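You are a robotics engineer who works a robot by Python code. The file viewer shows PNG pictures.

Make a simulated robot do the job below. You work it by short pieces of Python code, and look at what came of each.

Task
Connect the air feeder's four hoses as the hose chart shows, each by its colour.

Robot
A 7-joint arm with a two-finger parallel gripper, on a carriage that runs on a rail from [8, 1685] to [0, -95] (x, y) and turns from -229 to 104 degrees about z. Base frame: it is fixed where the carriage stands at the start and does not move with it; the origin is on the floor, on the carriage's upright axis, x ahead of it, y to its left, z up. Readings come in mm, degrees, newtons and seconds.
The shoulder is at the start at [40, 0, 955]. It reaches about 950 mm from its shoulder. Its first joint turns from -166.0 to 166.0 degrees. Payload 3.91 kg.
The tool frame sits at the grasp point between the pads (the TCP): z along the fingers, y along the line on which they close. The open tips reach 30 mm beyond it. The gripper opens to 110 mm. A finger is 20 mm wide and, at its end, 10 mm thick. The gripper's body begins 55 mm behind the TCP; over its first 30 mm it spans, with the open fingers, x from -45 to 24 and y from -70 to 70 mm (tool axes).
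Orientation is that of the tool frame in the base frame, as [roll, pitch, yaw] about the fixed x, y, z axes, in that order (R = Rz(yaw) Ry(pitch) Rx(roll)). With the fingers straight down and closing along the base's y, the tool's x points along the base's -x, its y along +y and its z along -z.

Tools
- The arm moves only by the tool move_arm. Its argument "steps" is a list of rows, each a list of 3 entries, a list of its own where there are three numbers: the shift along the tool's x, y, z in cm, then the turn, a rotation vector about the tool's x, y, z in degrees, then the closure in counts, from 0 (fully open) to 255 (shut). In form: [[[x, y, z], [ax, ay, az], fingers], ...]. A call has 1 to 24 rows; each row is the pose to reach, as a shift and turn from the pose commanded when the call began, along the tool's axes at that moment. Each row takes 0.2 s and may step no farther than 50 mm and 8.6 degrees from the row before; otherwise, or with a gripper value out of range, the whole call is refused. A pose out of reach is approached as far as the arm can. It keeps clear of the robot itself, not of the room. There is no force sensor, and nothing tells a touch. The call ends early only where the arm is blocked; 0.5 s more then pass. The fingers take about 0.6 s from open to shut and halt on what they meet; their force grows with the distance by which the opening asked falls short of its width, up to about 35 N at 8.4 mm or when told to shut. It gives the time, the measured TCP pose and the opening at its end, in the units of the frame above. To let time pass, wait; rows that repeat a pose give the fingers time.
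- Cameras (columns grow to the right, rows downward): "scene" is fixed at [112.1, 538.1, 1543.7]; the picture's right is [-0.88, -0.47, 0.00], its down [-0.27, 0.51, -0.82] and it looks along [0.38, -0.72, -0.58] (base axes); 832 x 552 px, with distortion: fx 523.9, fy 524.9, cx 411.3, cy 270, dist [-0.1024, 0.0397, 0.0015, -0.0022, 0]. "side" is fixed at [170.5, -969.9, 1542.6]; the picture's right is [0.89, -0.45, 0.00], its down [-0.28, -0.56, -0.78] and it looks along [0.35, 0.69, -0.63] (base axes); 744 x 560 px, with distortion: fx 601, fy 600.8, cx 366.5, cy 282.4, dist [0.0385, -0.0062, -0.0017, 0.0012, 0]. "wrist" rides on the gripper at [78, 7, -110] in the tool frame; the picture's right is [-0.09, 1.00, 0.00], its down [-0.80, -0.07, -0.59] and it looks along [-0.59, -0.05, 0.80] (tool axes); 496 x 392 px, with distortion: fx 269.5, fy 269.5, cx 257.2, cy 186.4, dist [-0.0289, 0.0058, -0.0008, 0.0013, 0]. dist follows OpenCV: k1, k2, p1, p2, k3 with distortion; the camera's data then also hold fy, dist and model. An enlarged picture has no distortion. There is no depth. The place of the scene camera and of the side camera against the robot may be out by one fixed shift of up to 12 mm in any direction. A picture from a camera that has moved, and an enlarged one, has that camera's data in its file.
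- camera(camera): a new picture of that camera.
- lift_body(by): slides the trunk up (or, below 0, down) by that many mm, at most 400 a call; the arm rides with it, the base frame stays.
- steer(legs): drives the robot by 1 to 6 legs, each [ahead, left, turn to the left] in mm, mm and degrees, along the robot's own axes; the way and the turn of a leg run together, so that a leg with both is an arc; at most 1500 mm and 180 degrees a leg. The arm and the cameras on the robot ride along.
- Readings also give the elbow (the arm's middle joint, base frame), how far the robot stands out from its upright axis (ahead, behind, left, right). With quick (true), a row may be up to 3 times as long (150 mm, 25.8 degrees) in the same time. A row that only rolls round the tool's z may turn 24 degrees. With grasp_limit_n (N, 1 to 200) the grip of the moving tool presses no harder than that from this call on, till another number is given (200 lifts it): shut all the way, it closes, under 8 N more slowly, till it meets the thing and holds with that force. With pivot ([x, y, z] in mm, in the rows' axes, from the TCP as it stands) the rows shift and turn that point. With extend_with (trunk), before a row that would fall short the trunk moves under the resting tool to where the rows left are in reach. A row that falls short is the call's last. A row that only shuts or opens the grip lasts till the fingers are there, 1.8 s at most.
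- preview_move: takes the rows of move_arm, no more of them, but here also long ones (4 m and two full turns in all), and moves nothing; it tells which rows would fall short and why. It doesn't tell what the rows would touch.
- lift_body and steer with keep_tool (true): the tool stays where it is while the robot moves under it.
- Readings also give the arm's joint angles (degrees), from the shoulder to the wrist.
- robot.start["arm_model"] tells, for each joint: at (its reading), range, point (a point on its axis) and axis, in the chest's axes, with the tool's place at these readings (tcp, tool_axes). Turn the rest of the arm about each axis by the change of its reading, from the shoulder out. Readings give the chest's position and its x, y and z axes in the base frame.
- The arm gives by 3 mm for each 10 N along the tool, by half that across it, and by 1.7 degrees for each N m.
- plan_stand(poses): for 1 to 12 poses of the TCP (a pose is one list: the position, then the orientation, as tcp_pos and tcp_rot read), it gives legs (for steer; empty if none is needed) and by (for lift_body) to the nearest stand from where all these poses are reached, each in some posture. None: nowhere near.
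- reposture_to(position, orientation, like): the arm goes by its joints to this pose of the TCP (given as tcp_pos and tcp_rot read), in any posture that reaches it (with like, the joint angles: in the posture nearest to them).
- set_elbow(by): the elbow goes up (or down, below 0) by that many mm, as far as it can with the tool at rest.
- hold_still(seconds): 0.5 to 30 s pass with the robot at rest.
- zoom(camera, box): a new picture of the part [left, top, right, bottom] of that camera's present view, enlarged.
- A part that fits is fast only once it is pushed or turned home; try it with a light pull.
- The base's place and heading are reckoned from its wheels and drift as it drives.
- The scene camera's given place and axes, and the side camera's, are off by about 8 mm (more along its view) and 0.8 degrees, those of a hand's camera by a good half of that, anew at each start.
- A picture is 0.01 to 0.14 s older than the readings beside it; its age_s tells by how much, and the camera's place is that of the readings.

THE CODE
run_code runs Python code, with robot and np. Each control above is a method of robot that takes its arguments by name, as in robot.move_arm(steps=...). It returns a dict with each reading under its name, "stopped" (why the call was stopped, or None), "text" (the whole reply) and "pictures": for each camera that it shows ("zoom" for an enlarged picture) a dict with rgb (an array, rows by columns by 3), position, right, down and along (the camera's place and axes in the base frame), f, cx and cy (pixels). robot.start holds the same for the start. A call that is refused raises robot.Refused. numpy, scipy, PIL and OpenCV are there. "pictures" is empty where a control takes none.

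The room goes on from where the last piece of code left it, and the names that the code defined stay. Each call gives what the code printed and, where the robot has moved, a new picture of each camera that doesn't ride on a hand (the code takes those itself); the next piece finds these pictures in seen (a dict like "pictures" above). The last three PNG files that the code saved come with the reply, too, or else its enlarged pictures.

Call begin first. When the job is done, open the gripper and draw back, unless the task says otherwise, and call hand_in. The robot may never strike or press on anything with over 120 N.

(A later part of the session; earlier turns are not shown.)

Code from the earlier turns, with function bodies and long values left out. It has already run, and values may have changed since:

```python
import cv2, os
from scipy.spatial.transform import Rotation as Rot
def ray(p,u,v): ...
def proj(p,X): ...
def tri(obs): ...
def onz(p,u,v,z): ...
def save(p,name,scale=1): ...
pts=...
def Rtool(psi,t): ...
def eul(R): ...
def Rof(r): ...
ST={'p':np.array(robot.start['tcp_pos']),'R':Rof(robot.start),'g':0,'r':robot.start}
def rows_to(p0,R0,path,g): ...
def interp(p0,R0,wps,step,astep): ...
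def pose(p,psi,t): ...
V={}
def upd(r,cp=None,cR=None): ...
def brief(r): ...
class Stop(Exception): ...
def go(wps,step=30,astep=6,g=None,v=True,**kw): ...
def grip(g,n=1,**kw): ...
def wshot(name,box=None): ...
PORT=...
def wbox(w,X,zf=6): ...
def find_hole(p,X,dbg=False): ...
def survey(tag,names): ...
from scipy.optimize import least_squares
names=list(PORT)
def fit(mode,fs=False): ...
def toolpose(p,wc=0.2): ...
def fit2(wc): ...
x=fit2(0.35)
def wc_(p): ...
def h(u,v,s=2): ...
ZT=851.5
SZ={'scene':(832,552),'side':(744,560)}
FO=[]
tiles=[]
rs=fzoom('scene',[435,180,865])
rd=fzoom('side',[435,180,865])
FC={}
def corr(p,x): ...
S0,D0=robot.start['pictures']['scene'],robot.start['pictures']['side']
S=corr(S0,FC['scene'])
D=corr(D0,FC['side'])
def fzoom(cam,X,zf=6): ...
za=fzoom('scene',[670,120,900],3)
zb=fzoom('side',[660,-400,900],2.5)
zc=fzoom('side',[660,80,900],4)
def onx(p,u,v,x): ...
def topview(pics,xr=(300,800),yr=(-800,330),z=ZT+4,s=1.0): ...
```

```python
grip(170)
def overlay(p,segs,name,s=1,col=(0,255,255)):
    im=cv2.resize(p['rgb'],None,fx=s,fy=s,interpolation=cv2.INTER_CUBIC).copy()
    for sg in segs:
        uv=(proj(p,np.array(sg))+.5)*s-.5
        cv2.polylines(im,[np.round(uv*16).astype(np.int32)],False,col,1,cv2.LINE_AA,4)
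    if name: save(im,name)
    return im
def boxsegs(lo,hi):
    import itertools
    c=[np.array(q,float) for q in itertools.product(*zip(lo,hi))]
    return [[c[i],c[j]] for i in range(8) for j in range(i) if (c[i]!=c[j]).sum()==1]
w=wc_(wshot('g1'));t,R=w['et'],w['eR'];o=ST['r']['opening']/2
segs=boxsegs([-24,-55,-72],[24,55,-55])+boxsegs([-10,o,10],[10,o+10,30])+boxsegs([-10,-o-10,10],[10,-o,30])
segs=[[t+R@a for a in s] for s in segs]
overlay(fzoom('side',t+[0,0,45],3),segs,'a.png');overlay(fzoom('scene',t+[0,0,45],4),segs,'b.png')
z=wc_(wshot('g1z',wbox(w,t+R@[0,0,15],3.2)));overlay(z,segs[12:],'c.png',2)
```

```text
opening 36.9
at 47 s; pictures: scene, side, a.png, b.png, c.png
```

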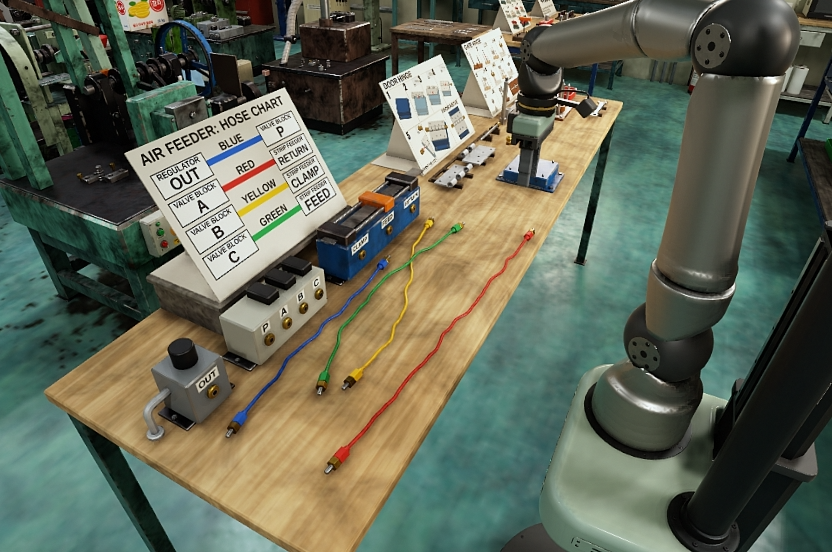

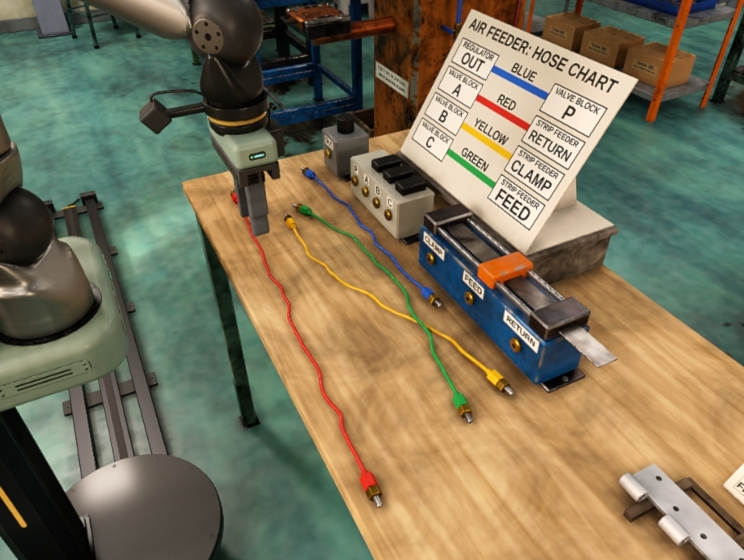

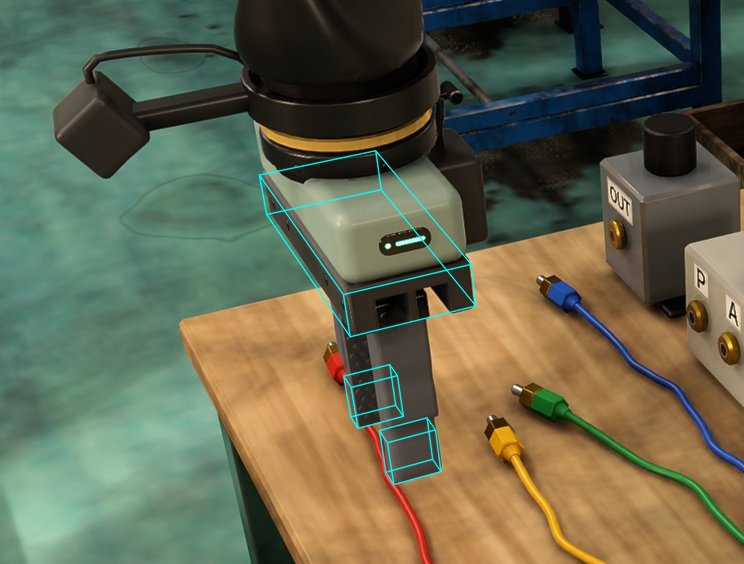

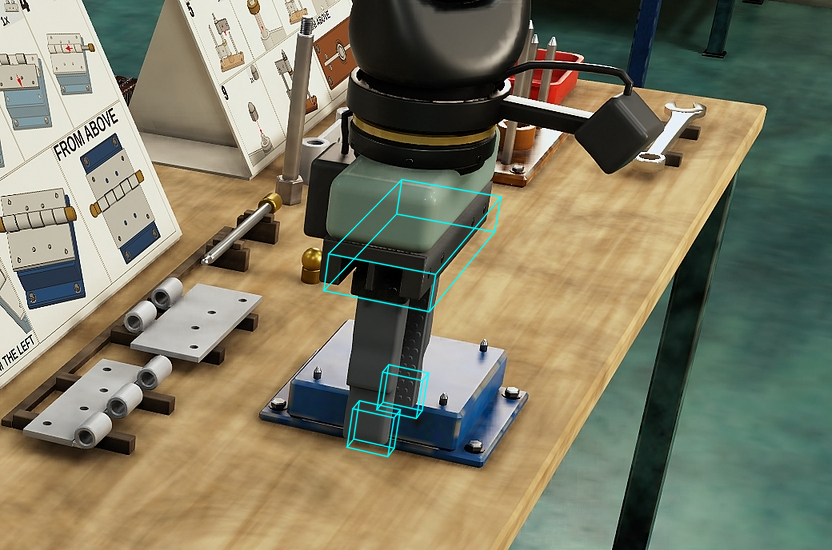

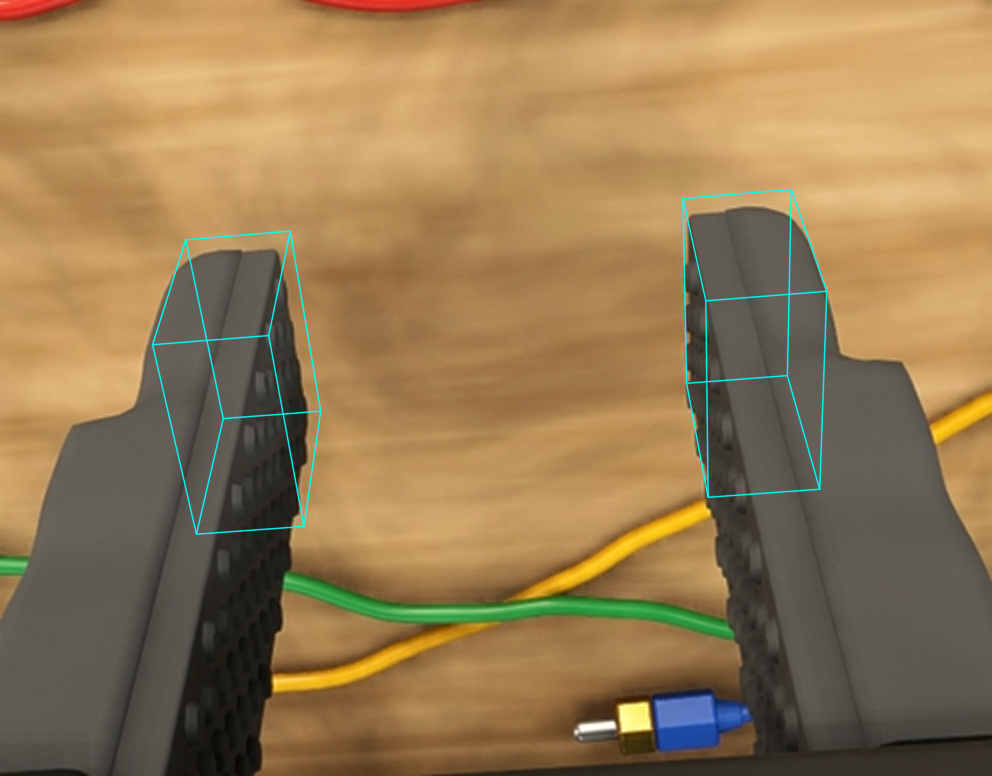

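```python
def ring(s,r,n,ph=0):
    a=np.arange(n)*2*np.pi/n+ph;return np.stack([np.full(n,s),r*np.cos(a),r*np.sin(a)],1)
def hexring(s,af,b=0.55):
    R=af/np.sqrt(3);v=ring(s,R,6);out=[]
    for i in range(6):
        for j in(-1,1):
            d=v[(i+j)%6]-v[i];out.append(v[i]+d/np.linalg.norm(d)*b)
    return np.array(out)
def hexp(s0,s1,af=18.0,b=0.8):
    return np.vstack([hexring(s0,af-2*b),hexring(s0+b,af),hexring(s1-b,af),hexring(s1,af-2*b)])
PIECES=[np.vstack([ring(-14,4,24),ring(-2.0,4,24),ring(-0.7,3.4,24),ring(0,2.3,24)]),hexp(-26,-14),hexp(-46,-26),np.vstack([ring(-46,6.2,24),ring(-54,4.2,24)])]
def Rplug(psi,pitch=0,roll=0): return Rot.from_euler('ZYX',[psi,-pitch,roll],degrees=True).as_matrix()
def fingerpieces(t,R,o):
    import itertools
    out=[]
    for sg in(1,-1):
        for (y1,z0,z1) in((10.5,5,30.3),(15.5,-55,9)):
            out.append(np.array([t+R@np.array([x,sg*y,z]) for x in(-10.4,10.4) for y in(o-.8,o+y1) for z in(z0,z1)]))
    out.append(np.array([t+R@np.array([x,y,z]) for x in(-25,25) for y in(-56,56) for z in(-54,-85)]))
    return out
from scipy.spatial import ConvexHull
def blocked(cam,Pts,eq,eps=0.15):
    d=cam-Pts;A=Pts@eq[:,:3].T+eq[:,3]+eps;B=d@eq[:,:3].T
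    with np.errstate(divide='ignore',invalid='ignore'):T=-A/B
    lo=np.max(np.where(B<0,T,0),1);hi=np.min(np.where(B>0,T,1),1)
    return np.maximum(lo,0)<np.minimum(hi,1)
def samples(p,X,R,occ=(),sp=0.7,use=(0,1,2,3)):
    W=[X+q@R.T for q in PIECES];eqs=[ConvexHull(w).equations for w in W];oe=[ConvexHull(w).equations for w in occ];out=[]
    for i in use:
        q=PIECES[i];uv=proj(p,W[i]);hv=ConvexHull(uv).vertices;L=[];N=[]
        for a,b in zip(hv,np.roll(hv,-1)):
            n=max(1,int(round(np.linalg.norm(q[a]-q[b])/sp)));e=uv[b]-uv[a]
            if np.linalg.norm(e)<1e-6:continue
            nn=np.array([e[1],-e[0]])/np.linalg.norm(e)
            for k in range(n):L.append(q[a]+(q[b]-q[a])*(k+.5)/n);N.append(nn)
        L=np.array(L);N=np.array(N);Pw=X+L@R.T;ok=np.ones(len(L),bool)
        for j,eq in enumerate(eqs):
            if j!=i:ok&=~blocked(p['position'],Pw,eq,-0.3)
        for eq in oe:ok&=~blocked(p['position'],Pw,eq,-0.2)
        out+=[(i,l,n) for l,n in zip(L[ok],N[ok])]
    return out
from scipy.ndimage import map_coordinates
def fitplug(views,X,ang,free=(0,1,2,3,4,5),prior=(3,3,3,4,4,10),rngs=(2.5,1.6,1.0,0.6,0.5),use=(0,1,2,3),v=True):
    x0=np.r_[X,ang].astype(float);x=x0.copy();free=list(free)
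    G=[cv2.GaussianBlur(np.sqrt(p['rgb'].astype(np.float32)+4),(0,0),1.0) for p in views]
    for rg in rngs:
        data=[]
        for p,g in zip(views,G):
            sm=samples(p,x[:3],Rplug(*x[3:]),p.get('occ',()),use=use)
            if len(sm)<5:continue
            L=np.array([s[1] for s in sm]);N=np.array([s[2] for s in sm]);uv=proj(p,x[:3]+L@Rplug(*x[3:]).T)
            k=p['f']/np.dot(x[:3]-p['position'],p['along']);ts=np.arange(-rg*k-1.5,rg*k+1.51,0.5)
            U=uv[:,None]+N[:,None]*ts[None,:,None];T=np.stack([-N[:,1],N[:,0]],1)
            pr=sum(np.stack([map_coordinates(g[...,c],[(U+T[:,None]*o)[...,1],(U+T[:,None]*o)[...,0]],order=1,mode='nearest') for c in range(3)],-1) for o in(-1.5,0,1.5))/3
            gr=np.linalg.norm(pr[:,2:]-pr[:,:-2],axis=2);t2=ts[1:-1];sc=gr*np.exp(-0.5*(t2/(rg*k))**2)
            j=sc.argmax(1);gm=gr[np.arange(len(j)),j]
            H,Wd=g.shape[:2];ok=(gm>0.2)&(j>0)&(j<len(t2)-1)&(uv[:,0]>3)&(uv[:,0]<Wd-3)&(uv[:,1]>3)&(uv[:,1]<H-3)
            data.append((p,L[ok],N[ok],(uv+N*t2[j][:,None])[ok],k,np.clip(gm[ok],0,0.8)/0.8))
        def res(y):
            z=x.copy();z[free]=y;R=Rplug(*z[3:])
            r=[w*((proj(p,z[:3]+L@R.T)-tg)*N).sum(1)/k/0.2 for p,L,N,tg,k,w in data if len(L)]
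            return np.r_[np.concatenate(r),((z-x0)/np.array(prior))[free]]
        s=least_squares(res,x[free],loss='soft_l1');x[free]=s.x
    r=res(s.x)
    if v:print('plug tip',x[:3],'psi,pitch,roll',x[3:],'n',[len(d[1]) for d in data],'med',round(np.median(np.abs(r))*.2,3))
    return x
def showplug(views,x,name,size=420,half=42,extra=()):
    tiles=[]
    for p in views:
        R=Rplug(*x[3:]);c=x[:3]+R@[-24,0,0];k=p['f']/np.dot(c-p['position'],p['along']);u,v=proj(p,c)[0];s=size/(2*half*k)
        M=np.array([[s,0,size/2-u*s],[0,s,size/2-v*s]]);im=cv2.warpAffine(p['rgb'],M,(size,size),flags=cv2.INTER_CUBIC)
        sm=samples(p,x[:3],R,p.get('occ',()),sp=1.2)
        if sm:
            for q in proj(p,x[:3]+np.array([a[1] for a in sm])@R.T):
                cv2.circle(im,tuple(np.round((q*s+M[:,2])*16).astype(int)),12,(0,255,255),-1,cv2.LINE_AA,4)
        for E in extra:
            cv2.polylines(im,[np.round((proj(p,E)*s+M[:,2])*16).astype(np.int32)],True,(255,0,255),1,cv2.LINE_AA,4)
        tiles.append(im)
    out=np.hstack(tiles)
    if name:save(out,name)
    return out
vs=[wc_(V['r%dz'%i]) for i in range(3)]+[corr(rs,FC['scene'])]
rows=[]
for p in vs:
    xx=fitplug([p],[429.6,195.6,860.5],[85,0,0],free=(0,1,3));rows.append(showplug([p],xx,None,500,34))
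save(np.vstack([np.hstack(rows[:2]),np.hstack(rows[2:])]),'a.png')
xx=fitplug(vs,[429.6,195.6,860.5],[85,0,0])
```

```text
plug tip [428.84 195.59 860.5 ] psi,pitch,roll [87.16  0.    0.  ] n [252] med 0.201
plug tip [429.58 195.25 860.5 ] psi,pitch,roll [85.52  0.    0.  ] n [262] med 0.235
plug tip [429.56 195.7  860.5 ] psi,pitch,roll [85.34  0.    0.  ] n [241] med 0.239
plug tip [430.23 196.05 860.5 ] psi,pitch,roll [84.99  0.    0.  ] n [264] med 0.259
plug tip [429.47 195.55 860.53] psi,pitch,roll [86.15  1.29  4.76] n [269, 263, 229, 260] med 0.151
at 47 s; pictures: a.png
```

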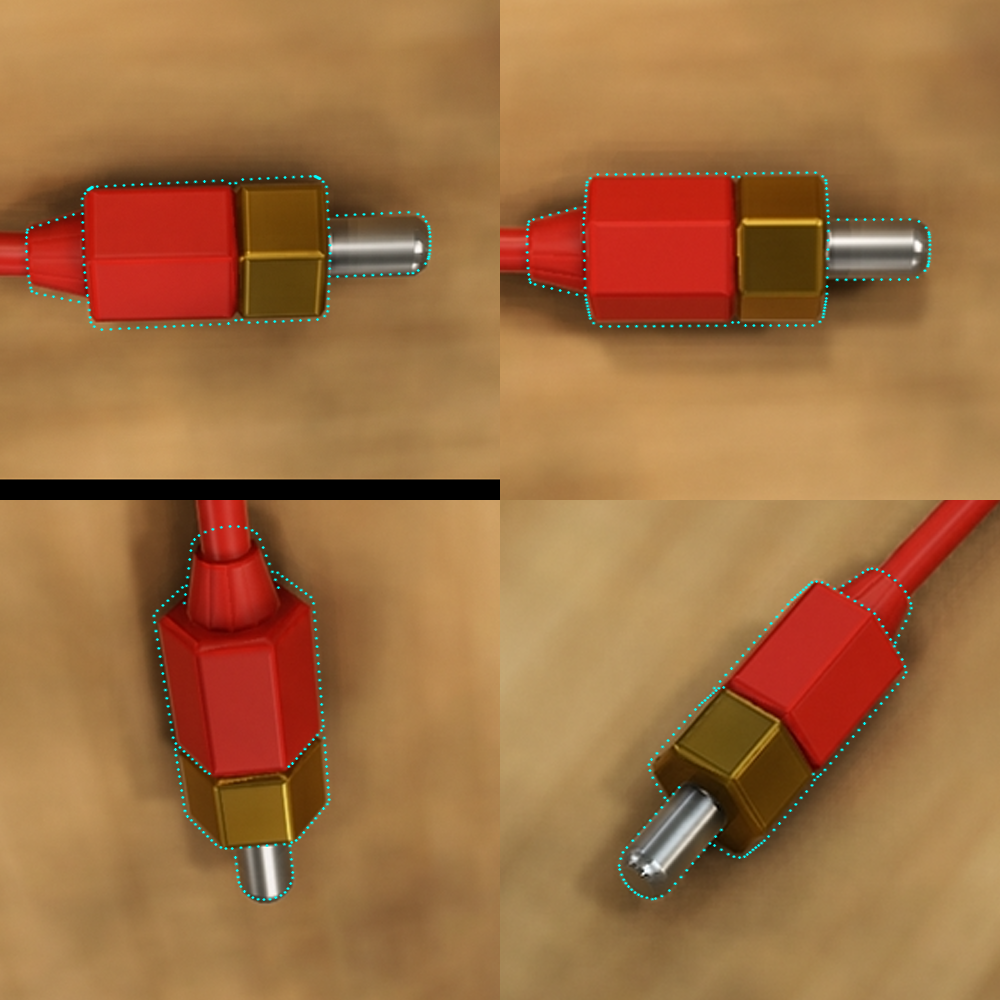

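```python
def setmodel(af=17,rp=4,rb0=5.8,rb1=3.9,b=0.8):
    global PIECES
    PIECES=[np.vstack([ring(-14,rp,24),ring(-2.0,rp,24),ring(-0.7,rp-.6,24),ring(0,rp-1.7,24)]),hexp(-26,-14,af,b),hexp(-46,-26,af,b),np.vstack([ring(-46,rb0,24),ring(-54,rb1,24)])]
for af in(16.6,17,17.3,17.6):
    setmodel(af);print(af)
    for p in vs: xx=fitplug([p],[429.6,195.6,860.8],[85.5,0,0],free=(0,1,3))
setmodel(17.1,3.9)
rows=[]
for p in vs:
    xx=fitplug([p],[429.6,195.6,860.8],[85.5,0,0],free=(0,1,3));rows.append(showplug([p],xx,None,500,34))
save(np.vstack([np.hstack(rows[:2]),np.hstack(rows[2:])]),'a.png')
xx=fitplug(vs,[429.6,195.6,860.5],[85,0,0])
```

```text
16.6
plug tip [429.29 195.47 860.8 ] psi,pitch,roll [85.75  0.    0.  ] n [254] med 0.092
plug tip [429.36 195.18 860.8 ] psi,pitch,roll [85.46  0.    0.  ] n [252] med 0.104
plug tip [429.49 196.17 860.8 ] psi,pitch,roll [85.43  0.    0.  ] n [241] med 0.113
plug tip [429.94 195.98 860.8 ] psi,pitch,roll [85.36  0.    0.  ] n [245] med 0.11
17
plug tip [429.29 195.46 860.8 ] psi,pitch,roll [85.78  0.    0.  ] n [254] med 0.094
plug tip [429.38 195.17 860.8 ] psi,pitch,roll [85.51  0.    0.  ] n [252] med 0.112
plug tip [429.48 196.06 860.8 ] psi,pitch,roll [85.52  0.    0.  ] n [241] med 0.116
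plug tip [430.   195.99 860.8 ] psi,pitch,roll [85.23  0.    0.  ] n [246] med 0.066
17.3
plug tip [429.23 195.48 860.8 ] psi,pitch,roll [85.89  0.    0.  ] n [256] med 0.189
plug tip [429.41 195.19 860.8 ] psi,pitch,roll [85.59  0.    0.  ] n [252] med 0.061
plug tip [429.52 195.93 860.8 ] psi,pitch,roll [85.48  0.    0.  ] n [245] med 0.126
plug tip [430.03 196.01 860.8 ] psi,pitch,roll [85.19  0.    0.  ] n [251] med 0.116
17.6
plug tip [429.19 195.49 860.8 ] psi,pitch,roll [85.94  0.    0.  ] n [260] med 0.197
plug tip [429.45 195.2  860.8 ] psi,pitch,roll [85.58  0.    0.  ] n [258] med 0.132
plug tip [429.51 195.77 860.8 ] psi,pitch,roll [85.45  0.    0.  ] n [248] med 0.13
plug tip [430.04 196.05 860.8 ] psi,pitch,roll [85.17  0.    0.  ] n [254] med 0.233
plug tip [429.15 195.48 860.8 ] psi,pitch,roll [86.  0.  0.] n [256] med 0.114
plug tip [429.41 195.19 860.8 ] psi,pitch,roll [85.54  0.    0.  ] n [252] med 0.111
plug tip [429.47 196.03 860.8 ] psi,pitch,roll [85.55  0.    0.  ] n [247] med 0.119
plug tip [430.02 196.   860.8 ] psi,pitch,roll [85.21  0.    0.  ] n [250] med 0.114
plug tip [429.45 195.56 860.9 ] psi,pitch,roll [85.57 -0.04 -0.23] n [256, 252, 245, 245] med 0.13
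at 47 s; pictures: a.png
```

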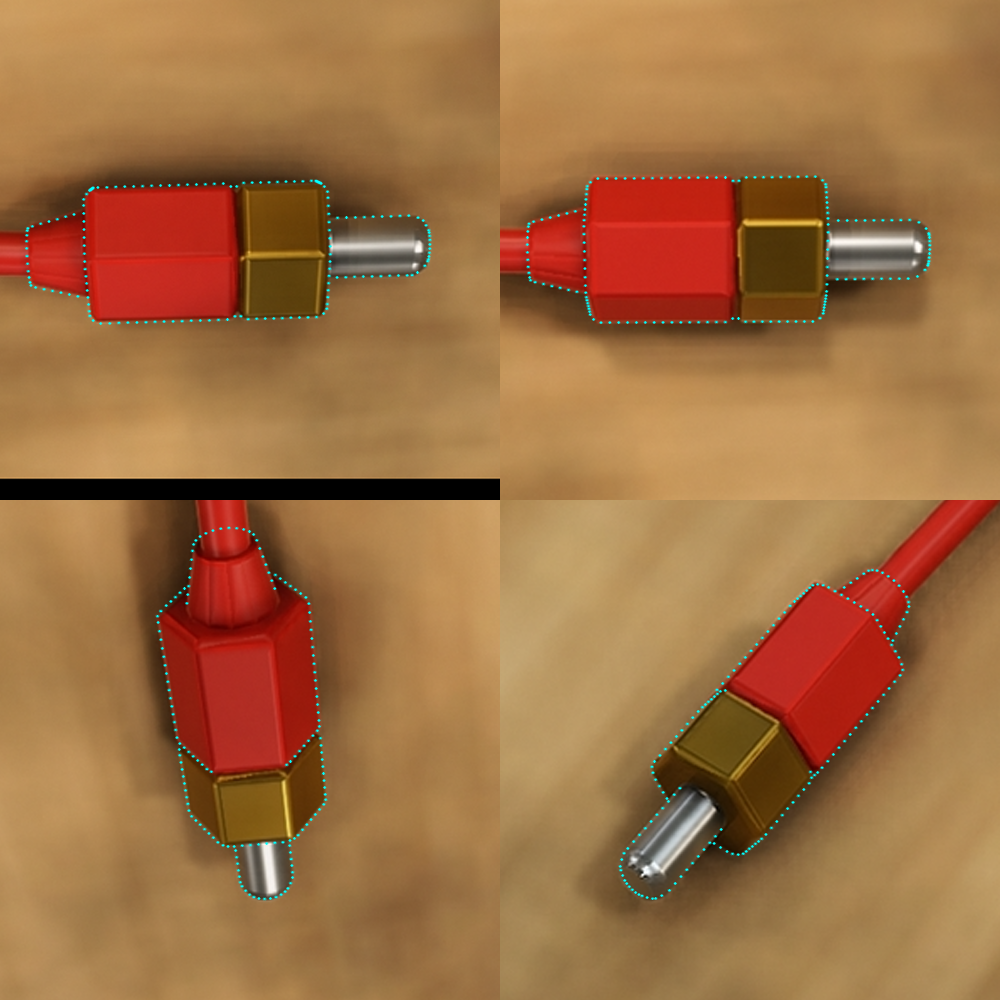

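```python
setmodel(17.0,3.95);ZT=852.4;ZA=860.9
PL={'b1':[604,213,100],'b2':[627,-339,-86],'g1':[528,74,112],'g2':[534,-565,-100],'y1':[497,47,88],'y2':[615,-552,-85],'r2':[364,-624,-95]}
def locate(n,guess=None,cams=('scene','side'),free=(0,1,3),wrist=False):
    g=guess or PL[n];X=np.array([g[0],g[1],ZA]);c=X+Rplug(g[2])@[-25,0,0]
    vs=[fzoom(cam,c) for cam in cams]
    if wrist:
        w=wc_(wshot('tmp'));z=wc_(wshot('tmpz',wbox(w,c,3.5)));z['occ']=fingerpieces(z['et'],z['eR'],ST['r']['opening']/2);vs.append(z)
    x=fitplug(vs,X,[g[2],0,0],free=free,prior=(5,5,3,10,4,15),rngs=(4,3,2.5,1.6,1,.6,.5));PL[n]=[x[0],x[1],x[3]]
    return x,vs
T=[]
for n in PL:
    print(n,end=' ');x,vs=locate(n);T.append(showplug(vs,x,None,260,36))
T.append(T[0]*0);save(np.vstack([np.hstack(T[i:i+2]) for i in range(0,8,2)]),'a.png')
PL['r1']=[429.5,195.6,85.5]
```

```text
b1 plug tip [602.97 214.7  860.9 ] psi,pitch,roll [99.82  0.    0.  ] n [210, 242] med 0.09
b2 plug tip [ 626.68 -343.09  860.9 ] psi,pitch,roll [-87.29   0.     0.  ] n [239, 212] med 0.089
g1 plug tip [526.99  74.46 860.9 ] psi,pitch,roll [111.3   0.    0. ] n [216, 243] med 0.163
g2 plug tip [ 533.03 -570.44  860.9 ] psi,pitch,roll [-101.82    0.      0.  ] n [244, 233] med 0.086
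y1 plug tip [497.68  44.12 860.9 ] psi,pitch,roll [86.21  0.    0.  ] n [217, 232] med 0.069
y2 plug tip [ 614.77 -554.46  860.9 ] psi,pitch,roll [-84.83   0.     0.  ] n [227, 221] med 0.075
r2 plug tip [ 363.25 -626.3   860.9 ] psi,pitch,roll [-94.73   0.     0.  ] n [227, 243] med 0.085
at 47 s; pictures: a.png
```

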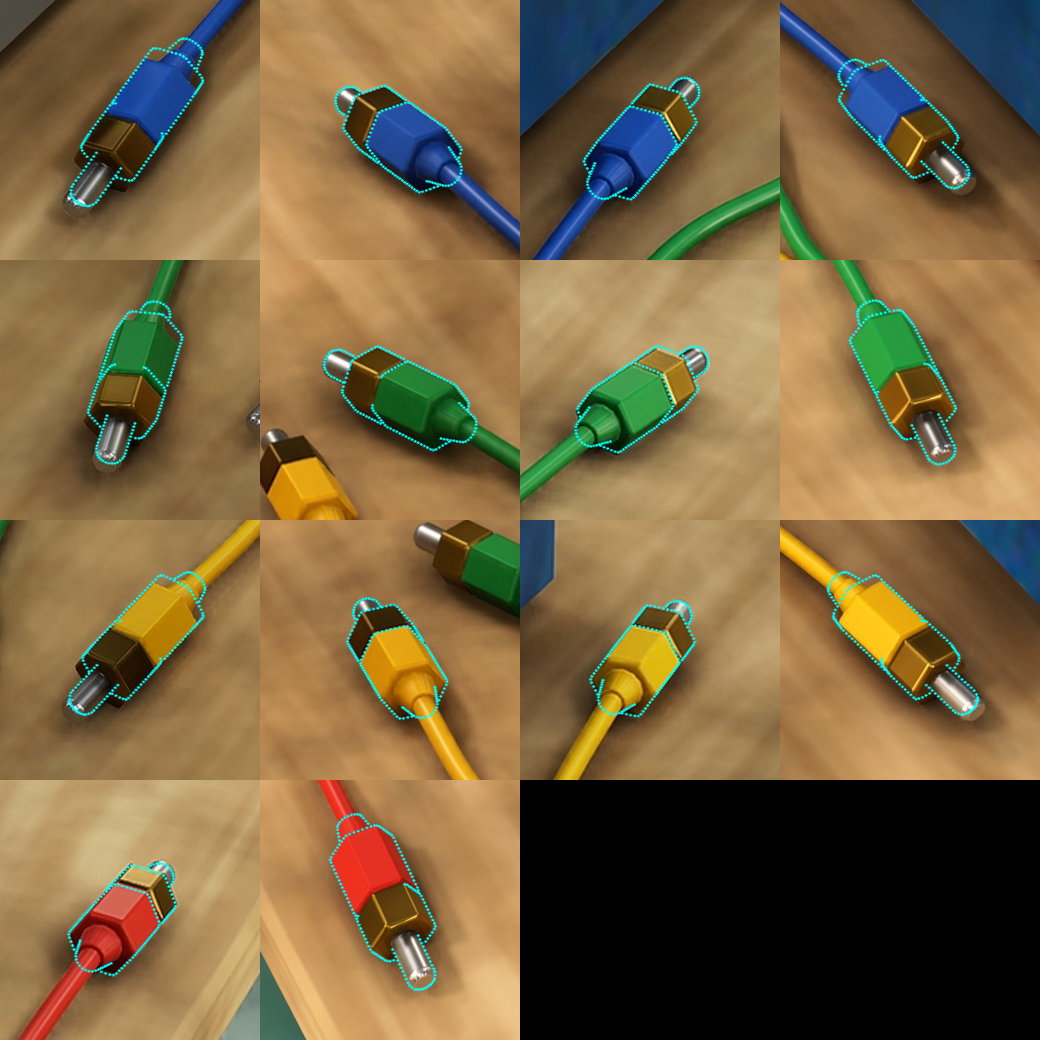

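```python
def coarse(views,X,ang,grids,sig=0.45):
    # grids: offsets along plug axes (s,lat,up) and dpsi,dpitch,droll
    import itertools
    pre=[]
    for p in views:
        k=p['f']/np.dot(X-p['position'],p['along'])
        g=cv2.GaussianBlur(np.sqrt(p['rgb'].astype(np.float32)+4),(0,0),max(1,sig*k))
        gx=cv2.Sobel(g,cv2.CV_32F,1,0)/8*k;gy=cv2.Sobel(g,cv2.CV_32F,0,1)/8*k;pre.append((gx,gy))
    R0=Rplug(*ang);off=np.array(list(itertools.product(*grids[:3])),float)@R0.T;best=(-1,)
    for da in itertools.product(*grids[3:]):
        a=np.array(ang,float)+da;R=Rplug(*a);X1=X+R0@[-28,0,0]-R@[-28,0,0];sc=np.zeros(len(off));cnt=0
        for p,(gx,gy) in zip(views,pre):
            sm=samples(p,X1,R,p.get('occ',()),sp=1.2)
            if len(sm)<5:continue
            L=np.array([s[1] for s in sm]);N=np.array([s[2] for s in sm]);Pw=(X1+L@R.T)[None]+off[:,None]-p['position']
            z=Pw@p['along'];u=np.clip(np.round(Pw@p['right']/z*p['f']+p['cx']).astype(int),0,gx.shape[1]-1);v=np.clip(np.round(Pw@p['down']/z*p['f']+p['cy']).astype(int),0,gx.shape[0]-1)
            m=np.linalg.norm(gx[v,u]*N[None,:,0:1]+gy[v,u]*N[None,:,1:2],axis=2);sc+=np.minimum(m,2.5).sum(1);cnt+=len(L)
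        sc/=max(cnt,1);i=sc.argmax()
        if sc[i]>best[0]:best=(sc[i],X1+off[i],a)
    return best[1],best[2],best[0]
def locate(n,guess=None,cams=('scene','side'),free=(0,1,3),wrist=False,rng=6,arng=6,rolls=(0,)):
    g=guess or PL[n];X=np.array([g[0],g[1],ZA]);c=X+Rplug(g[2])@[-25,0,0]
    vs=[fzoom(cam,c) for cam in cams]
    if wrist:
        w=wc_(wshot('tmp'));z=wc_(wshot('tmpz',wbox(w,c,3.5)));z['occ']=fingerpieces(z['et'],z['eR'],ST['r']['opening']/2);vs.append(z)
    X,a,sc=coarse(vs,X,[g[2],0,0],[np.arange(-rng,rng+.1,.75),np.arange(-rng,rng+.1,.75),[0],np.arange(-arng,arng+.1,3),[0],rolls])
    print(n,'score',round(sc,2),end=' ')
    x=fitplug(vs,X,a,free=free,prior=(5,5,3,10,4,15),rngs=(1.2,.8,.6,.5));PL[n]=[x[0],x[1],x[3]]
    return x,vs
for n in ['b1','b2','g1','g2','y1','y2','r2']: locate(n)
def grasp_pose(pl,t=10,s=-32,psi=None,clear=1.2,lean=0):
    psi_=pl[2] if psi is None else psi
    c=np.array([pl[0],pl[1],ZA])+Rplug(pl[2])@[s,0,0];R=Rtool(psi_,t)
    if lean: R=Rot.from_rotvec(Rplug(psi_)[:,0]*np.radians(lean)).as_matrix()@R
    tz=ZT+clear+30*np.cos(np.radians(t))+9*abs(np.sin(np.radians(t)))+22*abs(np.sin(np.radians(lean)))
    zg=(tz-ZA)/-R[2,2]
    return c-R[:,2]*zg,R
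DOFF=np.array([0.6,0,0.3])
p,R=grasp_pose(PL['g2'])
go([([480,-480,1020],Rtool(-60,10)),(p+[0,0,45],R)],step=40,astep=8)
x,vs=locate('g2',cams=('side',),wrist=True,rng=3,arng=3);showplug(vs,x,'a.png')
```

```text
b1 score 1.97 plug tip [602.93 214.73 860.9 ] psi,pitch,roll [99.76  0.    0.  ] n [210, 242] med 0.092
b2 score 1.99 plug tip [ 626.57 -343.1   860.9 ] psi,pitch,roll [-87.32   0.     0.  ] n [238, 211] med 0.088
g1 score 1.71 plug tip [527.    74.25 860.9 ] psi,pitch,roll [111.1   0.    0. ] n [205, 243] med 0.143
g2 score 2.03 plug tip [ 532.98 -570.39  860.9 ] psi,pitch,roll [-101.85    0.      0.  ] n [244, 234] med 0.105
y1 score 2.03 plug tip [497.63  44.07 860.9 ] psi,pitch,roll [86.32  0.    0.  ] n [210, 234] med 0.077
y2 score 2.04 plug tip [ 614.73 -554.56  860.9 ] psi,pitch,roll [-84.86   0.     0.  ] n [228, 219] med 0.068
r2 score 2.09 plug tip [ 363.24 -626.35  860.9 ] psi,pitch,roll [-94.73   0.     0.  ] n [227, 242] med 0.076
t 49.9 tcp [540.9, -535.4, 930.4] [180.0, 10.2, 78.0] d [ 0.49 -0.44  0.69] [-0.2   0.04 -0.15] open 36.9 J [23.4, 53.3, -28.4, 68.0, 15.9, 58.2, 53.6] cz 1055.8 None
g2 score 1.76 plug tip [ 533.66 -568.41  860.9 ] psi,pitch,roll [-102.33    0.      0.  ] n [190, 242] med 0.184
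at 50 s; pictures: scene, side, a.png
```

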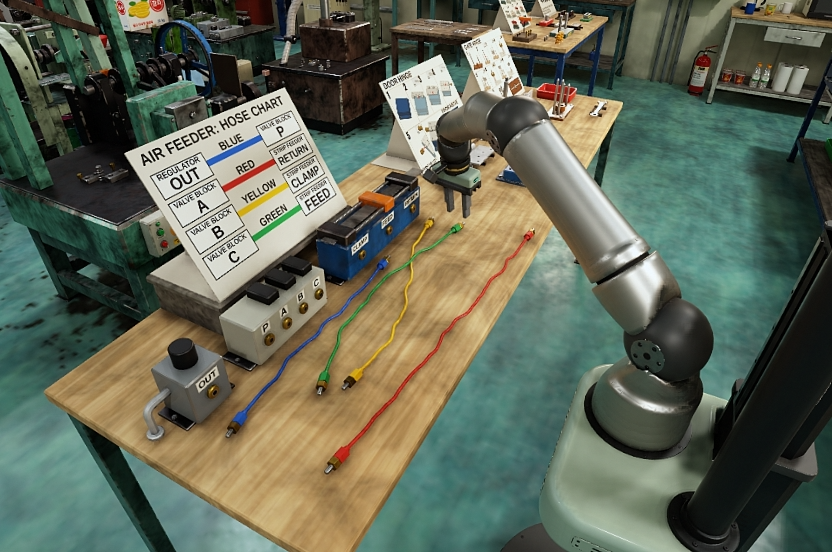

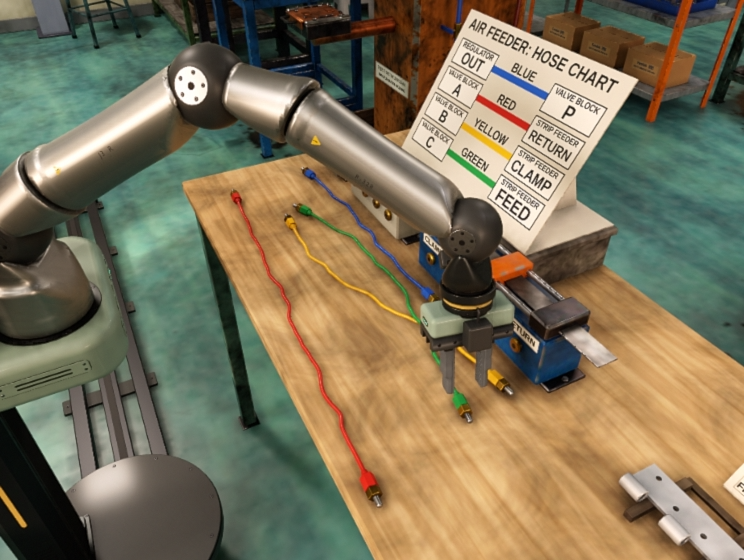

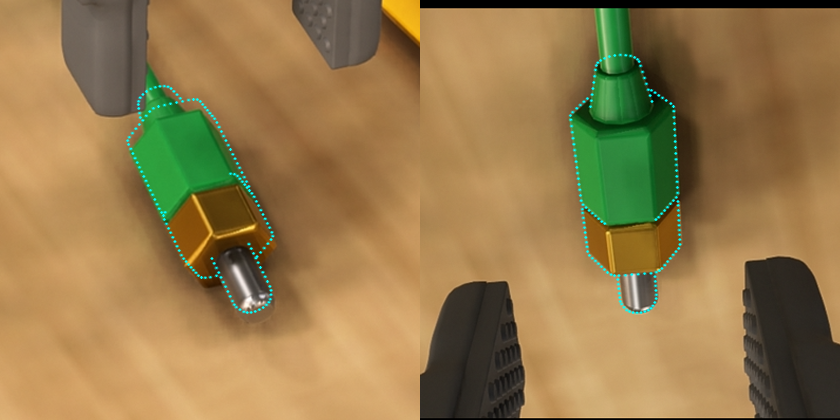

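```python
def locate(n,guess=None,cams=('scene','side'),free=(0,1,2,3),wrist=False,rng=6,arng=6,rolls=(0,),dz=(-3,-2.25,-1.5,-.75,0,.75)):
    g=guess or PL[n];X=np.array([g[0],g[1],ZA]);c=X+Rplug(g[2])@[-25,0,0]
    vs=[fzoom(cam,c) for cam in cams]
    if wrist:
        w=wc_(wshot('tmp'));z=wc_(wshot('tmpz',wbox(w,c,3.5)));z['occ']=fingerpieces(z['et'],z['eR'],ST['r']['opening']/2);vs.append(z)
    X,a,sc=coarse(vs,X,[g[2],0,0],[np.arange(-rng,rng+.1,.75),np.arange(-rng,rng+.1,.75),dz if 2 in free else [0],np.arange(-arng,arng+.1,3),[0],rolls])
    print(n,'score',round(sc,2),end=' ')
    x=fitplug(vs,X,a,free=free,prior=(5,5,3,10,4,15),rngs=(1.2,.8,.6,.5));PL[n]=[x[0],x[1],x[3]]
    return x,vs
for n in ['b1','b2','g1','y1','y2','r1','r2','g2']: locate(n,rng=4.5,arng=3)
x,vs=locate('g2',cams=('side','scene'),wrist=True,rng=3,arng=3);showplug(vs,x,'a.png')
x,vs=locate('g2',cams=('side',),wrist=True,rng=3,arng=3)
```

```text
b1 score 2.12 plug tip [603.73 217.5  859.03] psi,pitch,roll [99.86  0.    0.  ] n [239, 241] med 0.086
b2 score 1.84 plug tip [ 627.66 -344.97  859.48] psi,pitch,roll [-87.27   0.     0.  ] n [237, 178] med 0.084
g1 score 2.04 plug tip [526.94  76.2  859.23] psi,pitch,roll [112.17   0.     0.  ] n [248, 242] med 0.056
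y1 score 2.19 plug tip [498.61  46.43 859.38] psi,pitch,roll [86.16  0.    0.  ] n [233, 234] med 0.06
y2 score 2.02 plug tip [ 615.69 -556.4   859.64] psi,pitch,roll [-84.71   0.     0.  ] n [227, 231] med 0.067
r1 score 2.08 plug tip [430.74 195.09 859.09] psi,pitch,roll [85.2  0.   0. ] n [248, 234] med 0.108
r2 score 2.1 plug tip [ 363.12 -626.34  861.51] psi,pitch,roll [-94.66   0.     0.  ] n [227, 240] med 0.085
g2 score 2.12 plug tip [ 533.32 -570.46  860.25] psi,pitch,roll [-101.93    0.      0.  ] n [244, 237] med 0.075
g2 score 2.05 plug tip [ 533.7  -569.78  859.63] psi,pitch,roll [-101.93    0.      0.  ] n [236, 244, 243] med 0.142
g2 score 2.15 plug tip [ 533.79 -569.64  859.22] psi,pitch,roll [-101.94    0.      0.  ] n [234, 243] med 0.082
at 50 s; pictures: a.png
```

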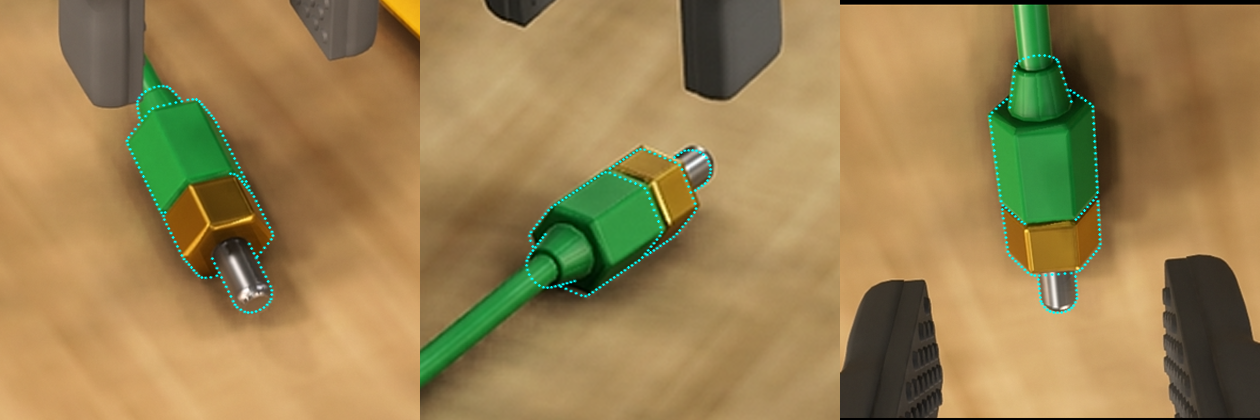

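```python
ZT=850.8;ZA=859.3
p,R=grasp_pose(PL['g2'],clear=1.5)
go([(p-DOFF+[0,0,12],R)],step=20,v=False);go([(p-DOFF,R)],step=6)
def handviews(cams=('scene','side'),c=None):
    w=wc_(wshot('tmp'));t,R=w['et'],w['eR']
    if c is None:c=t+R@[-5,0,24]
    z=wc_(wshot('tmpz',wbox(w,c,4)));vs=[z]+[fzoom(cam,c) for cam in cams]
    occ=fingerpieces(t,R,ST['r']['opening']/2)
    for q in vs:q['occ']=occ
    return vs,t,R
vs,t,R_=handviews();x=np.r_[PL['g2'][:2],ZA,PL['g2'][2],0,0];a=showplug(vs,x,None)
grip(255)
vs,t,R_=handviews();b=showplug(vs,x,None);save(np.vstack([a,b]),'a.png')
```

```text
t 51.3 tcp [542.2, -534.3, 882.9] [179.9, 10.3, 78.2] d [ 1.51 -0.13 -0.21] [-0.31 -0.03  0.16] open 36.9 J [23.7, 56.7, -27.3, 69.1, 16.8, 53.6, 53.6] cz 1055.7 None
opening 18.2
at 52 s; pictures: scene, side, a.png
```

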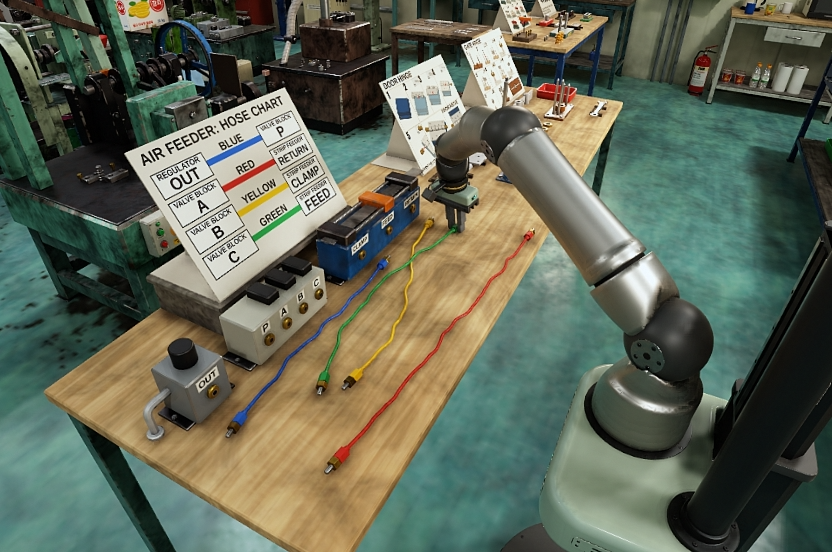

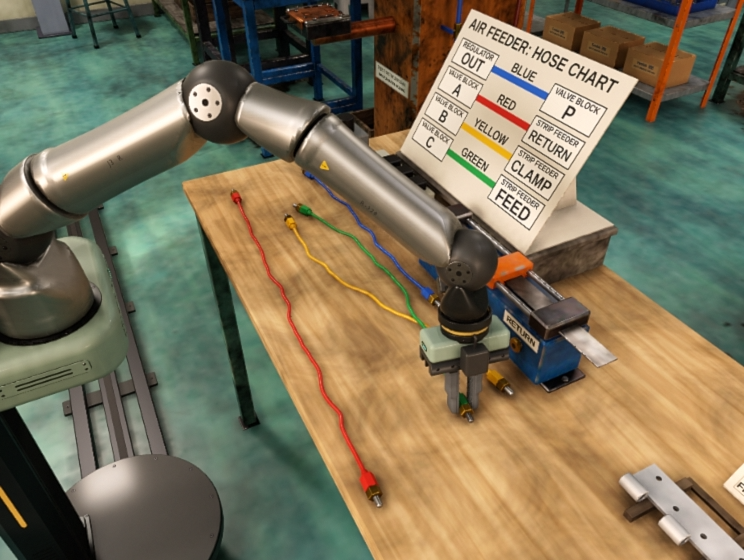

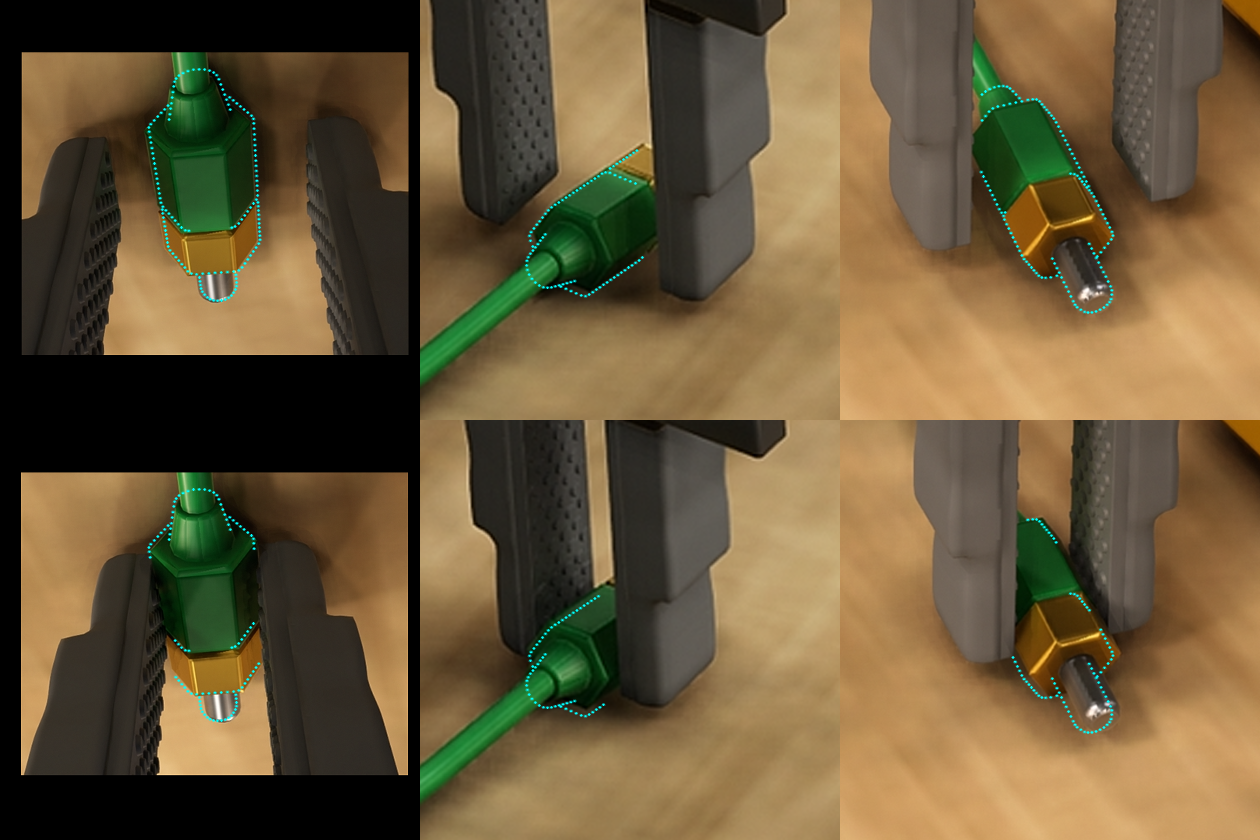

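```python
def inhand(vs,t,R,x0=None,use_views=None):
    # returns plug pose in tool frame
    if x0 is None:
        hd=-R[:,0]*np.cos(np.radians(ST.get('tilt',10)))+R[:,2]*np.sin(np.radians(ST.get('tilt',10)))
        X=t+R@[0,0,24.3]+hd*32;ang=[np.degrees(np.arctan2(hd[1],hd[0])),np.degrees(np.arcsin(hd[2])),0]
        X,ang,sc=coarse(vs,X,ang,[np.arange(-3,3.1,.75),np.arange(-1.5,1.6,.75),np.arange(-3,3.1,.75),[0],[-3,0,3],[-30,-15,0,15]]);print('score',sc)
    else:X,ang=x0[:3],x0[3:]
    return fitplug(vs,X,ang,rngs=(1.0,.8,.6,.5))
def totool(x,t,R):
    a=R.T@Rplug(*x[3:])[:,0];return R.T@(x[:3]-t),a
vs,t,R_=handviews();x=inhand(vs,t,R_);print(totool(x,t,R_));xw=inhand(vs[:1],t,R_,x);print(totool(xw,t,R_));xf=inhand(vs[1:],t,R_,x);print(totool(xf,t,R_))
zg=p[2]
go([(ST['cp']+[0,0,15],R)],step=8,v=False)
go([([490,-620,zg+15],Rtool(-115,10)),([455,-685,zg+15],Rtool(-115,10))],step=12,astep=4)
vs,t,R_=handviews();x=inhand(vs,t,R_);print(totool(x,t,R_));showplug(vs,x,'a.png')
def fixed():
    return [corr(robot.camera(camera=c)['pictures'][c],FC[c]) for c in('scene','side')]
save(topview(fixed()),'top.png')
```

```text
score 1.7941369411816628
plug tip [ 535.14 -570.02  859.41] psi,pitch,roll [-100.76   -1.4    -0.52] n [141, 91, 126] med 0.106
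(array([-31.59,   0.39,  30.4 ]), array([-0.98,  0.02,  0.2 ]))
plug tip [ 534.58 -570.33  859.09] psi,pitch,roll [-101.23   -0.51   -0.13] n [142] med 0.097
(array([-31.95,  -0.1 ,  30.78]), array([-0.98,  0.01,  0.18]))
plug tip [ 534.69 -570.72  860.81] psi,pitch,roll [-101.43    0.64    0.86] n [89, 123] med 0.064
(array([-32.61,   0.1 ,  29.16]), array([-0.99,  0.01,  0.16]))
t 56.7 tcp [456.0, -685.2, 899.3] [179.9, 10.1, 65.0] d [ 1.   -0.2   0.89] [-0.13 -0.05  0.02] open 18.2 J [41.3, 65.9, -29.1, 47.1, 19.2, 66.0, 54.7] cz 1055.7 None
score 2.0973209322949993
plug tip [ 441.49 -718.26  874.37] psi,pitch,roll [-113.62   -3.19   -1.47] n [150, 89, 137] med 0.122
(array([-31.12,   0.57,  30.46]), array([-0.97,  0.02,  0.23]))
at 57 s; pictures: scene, side, a.png, top.png
```

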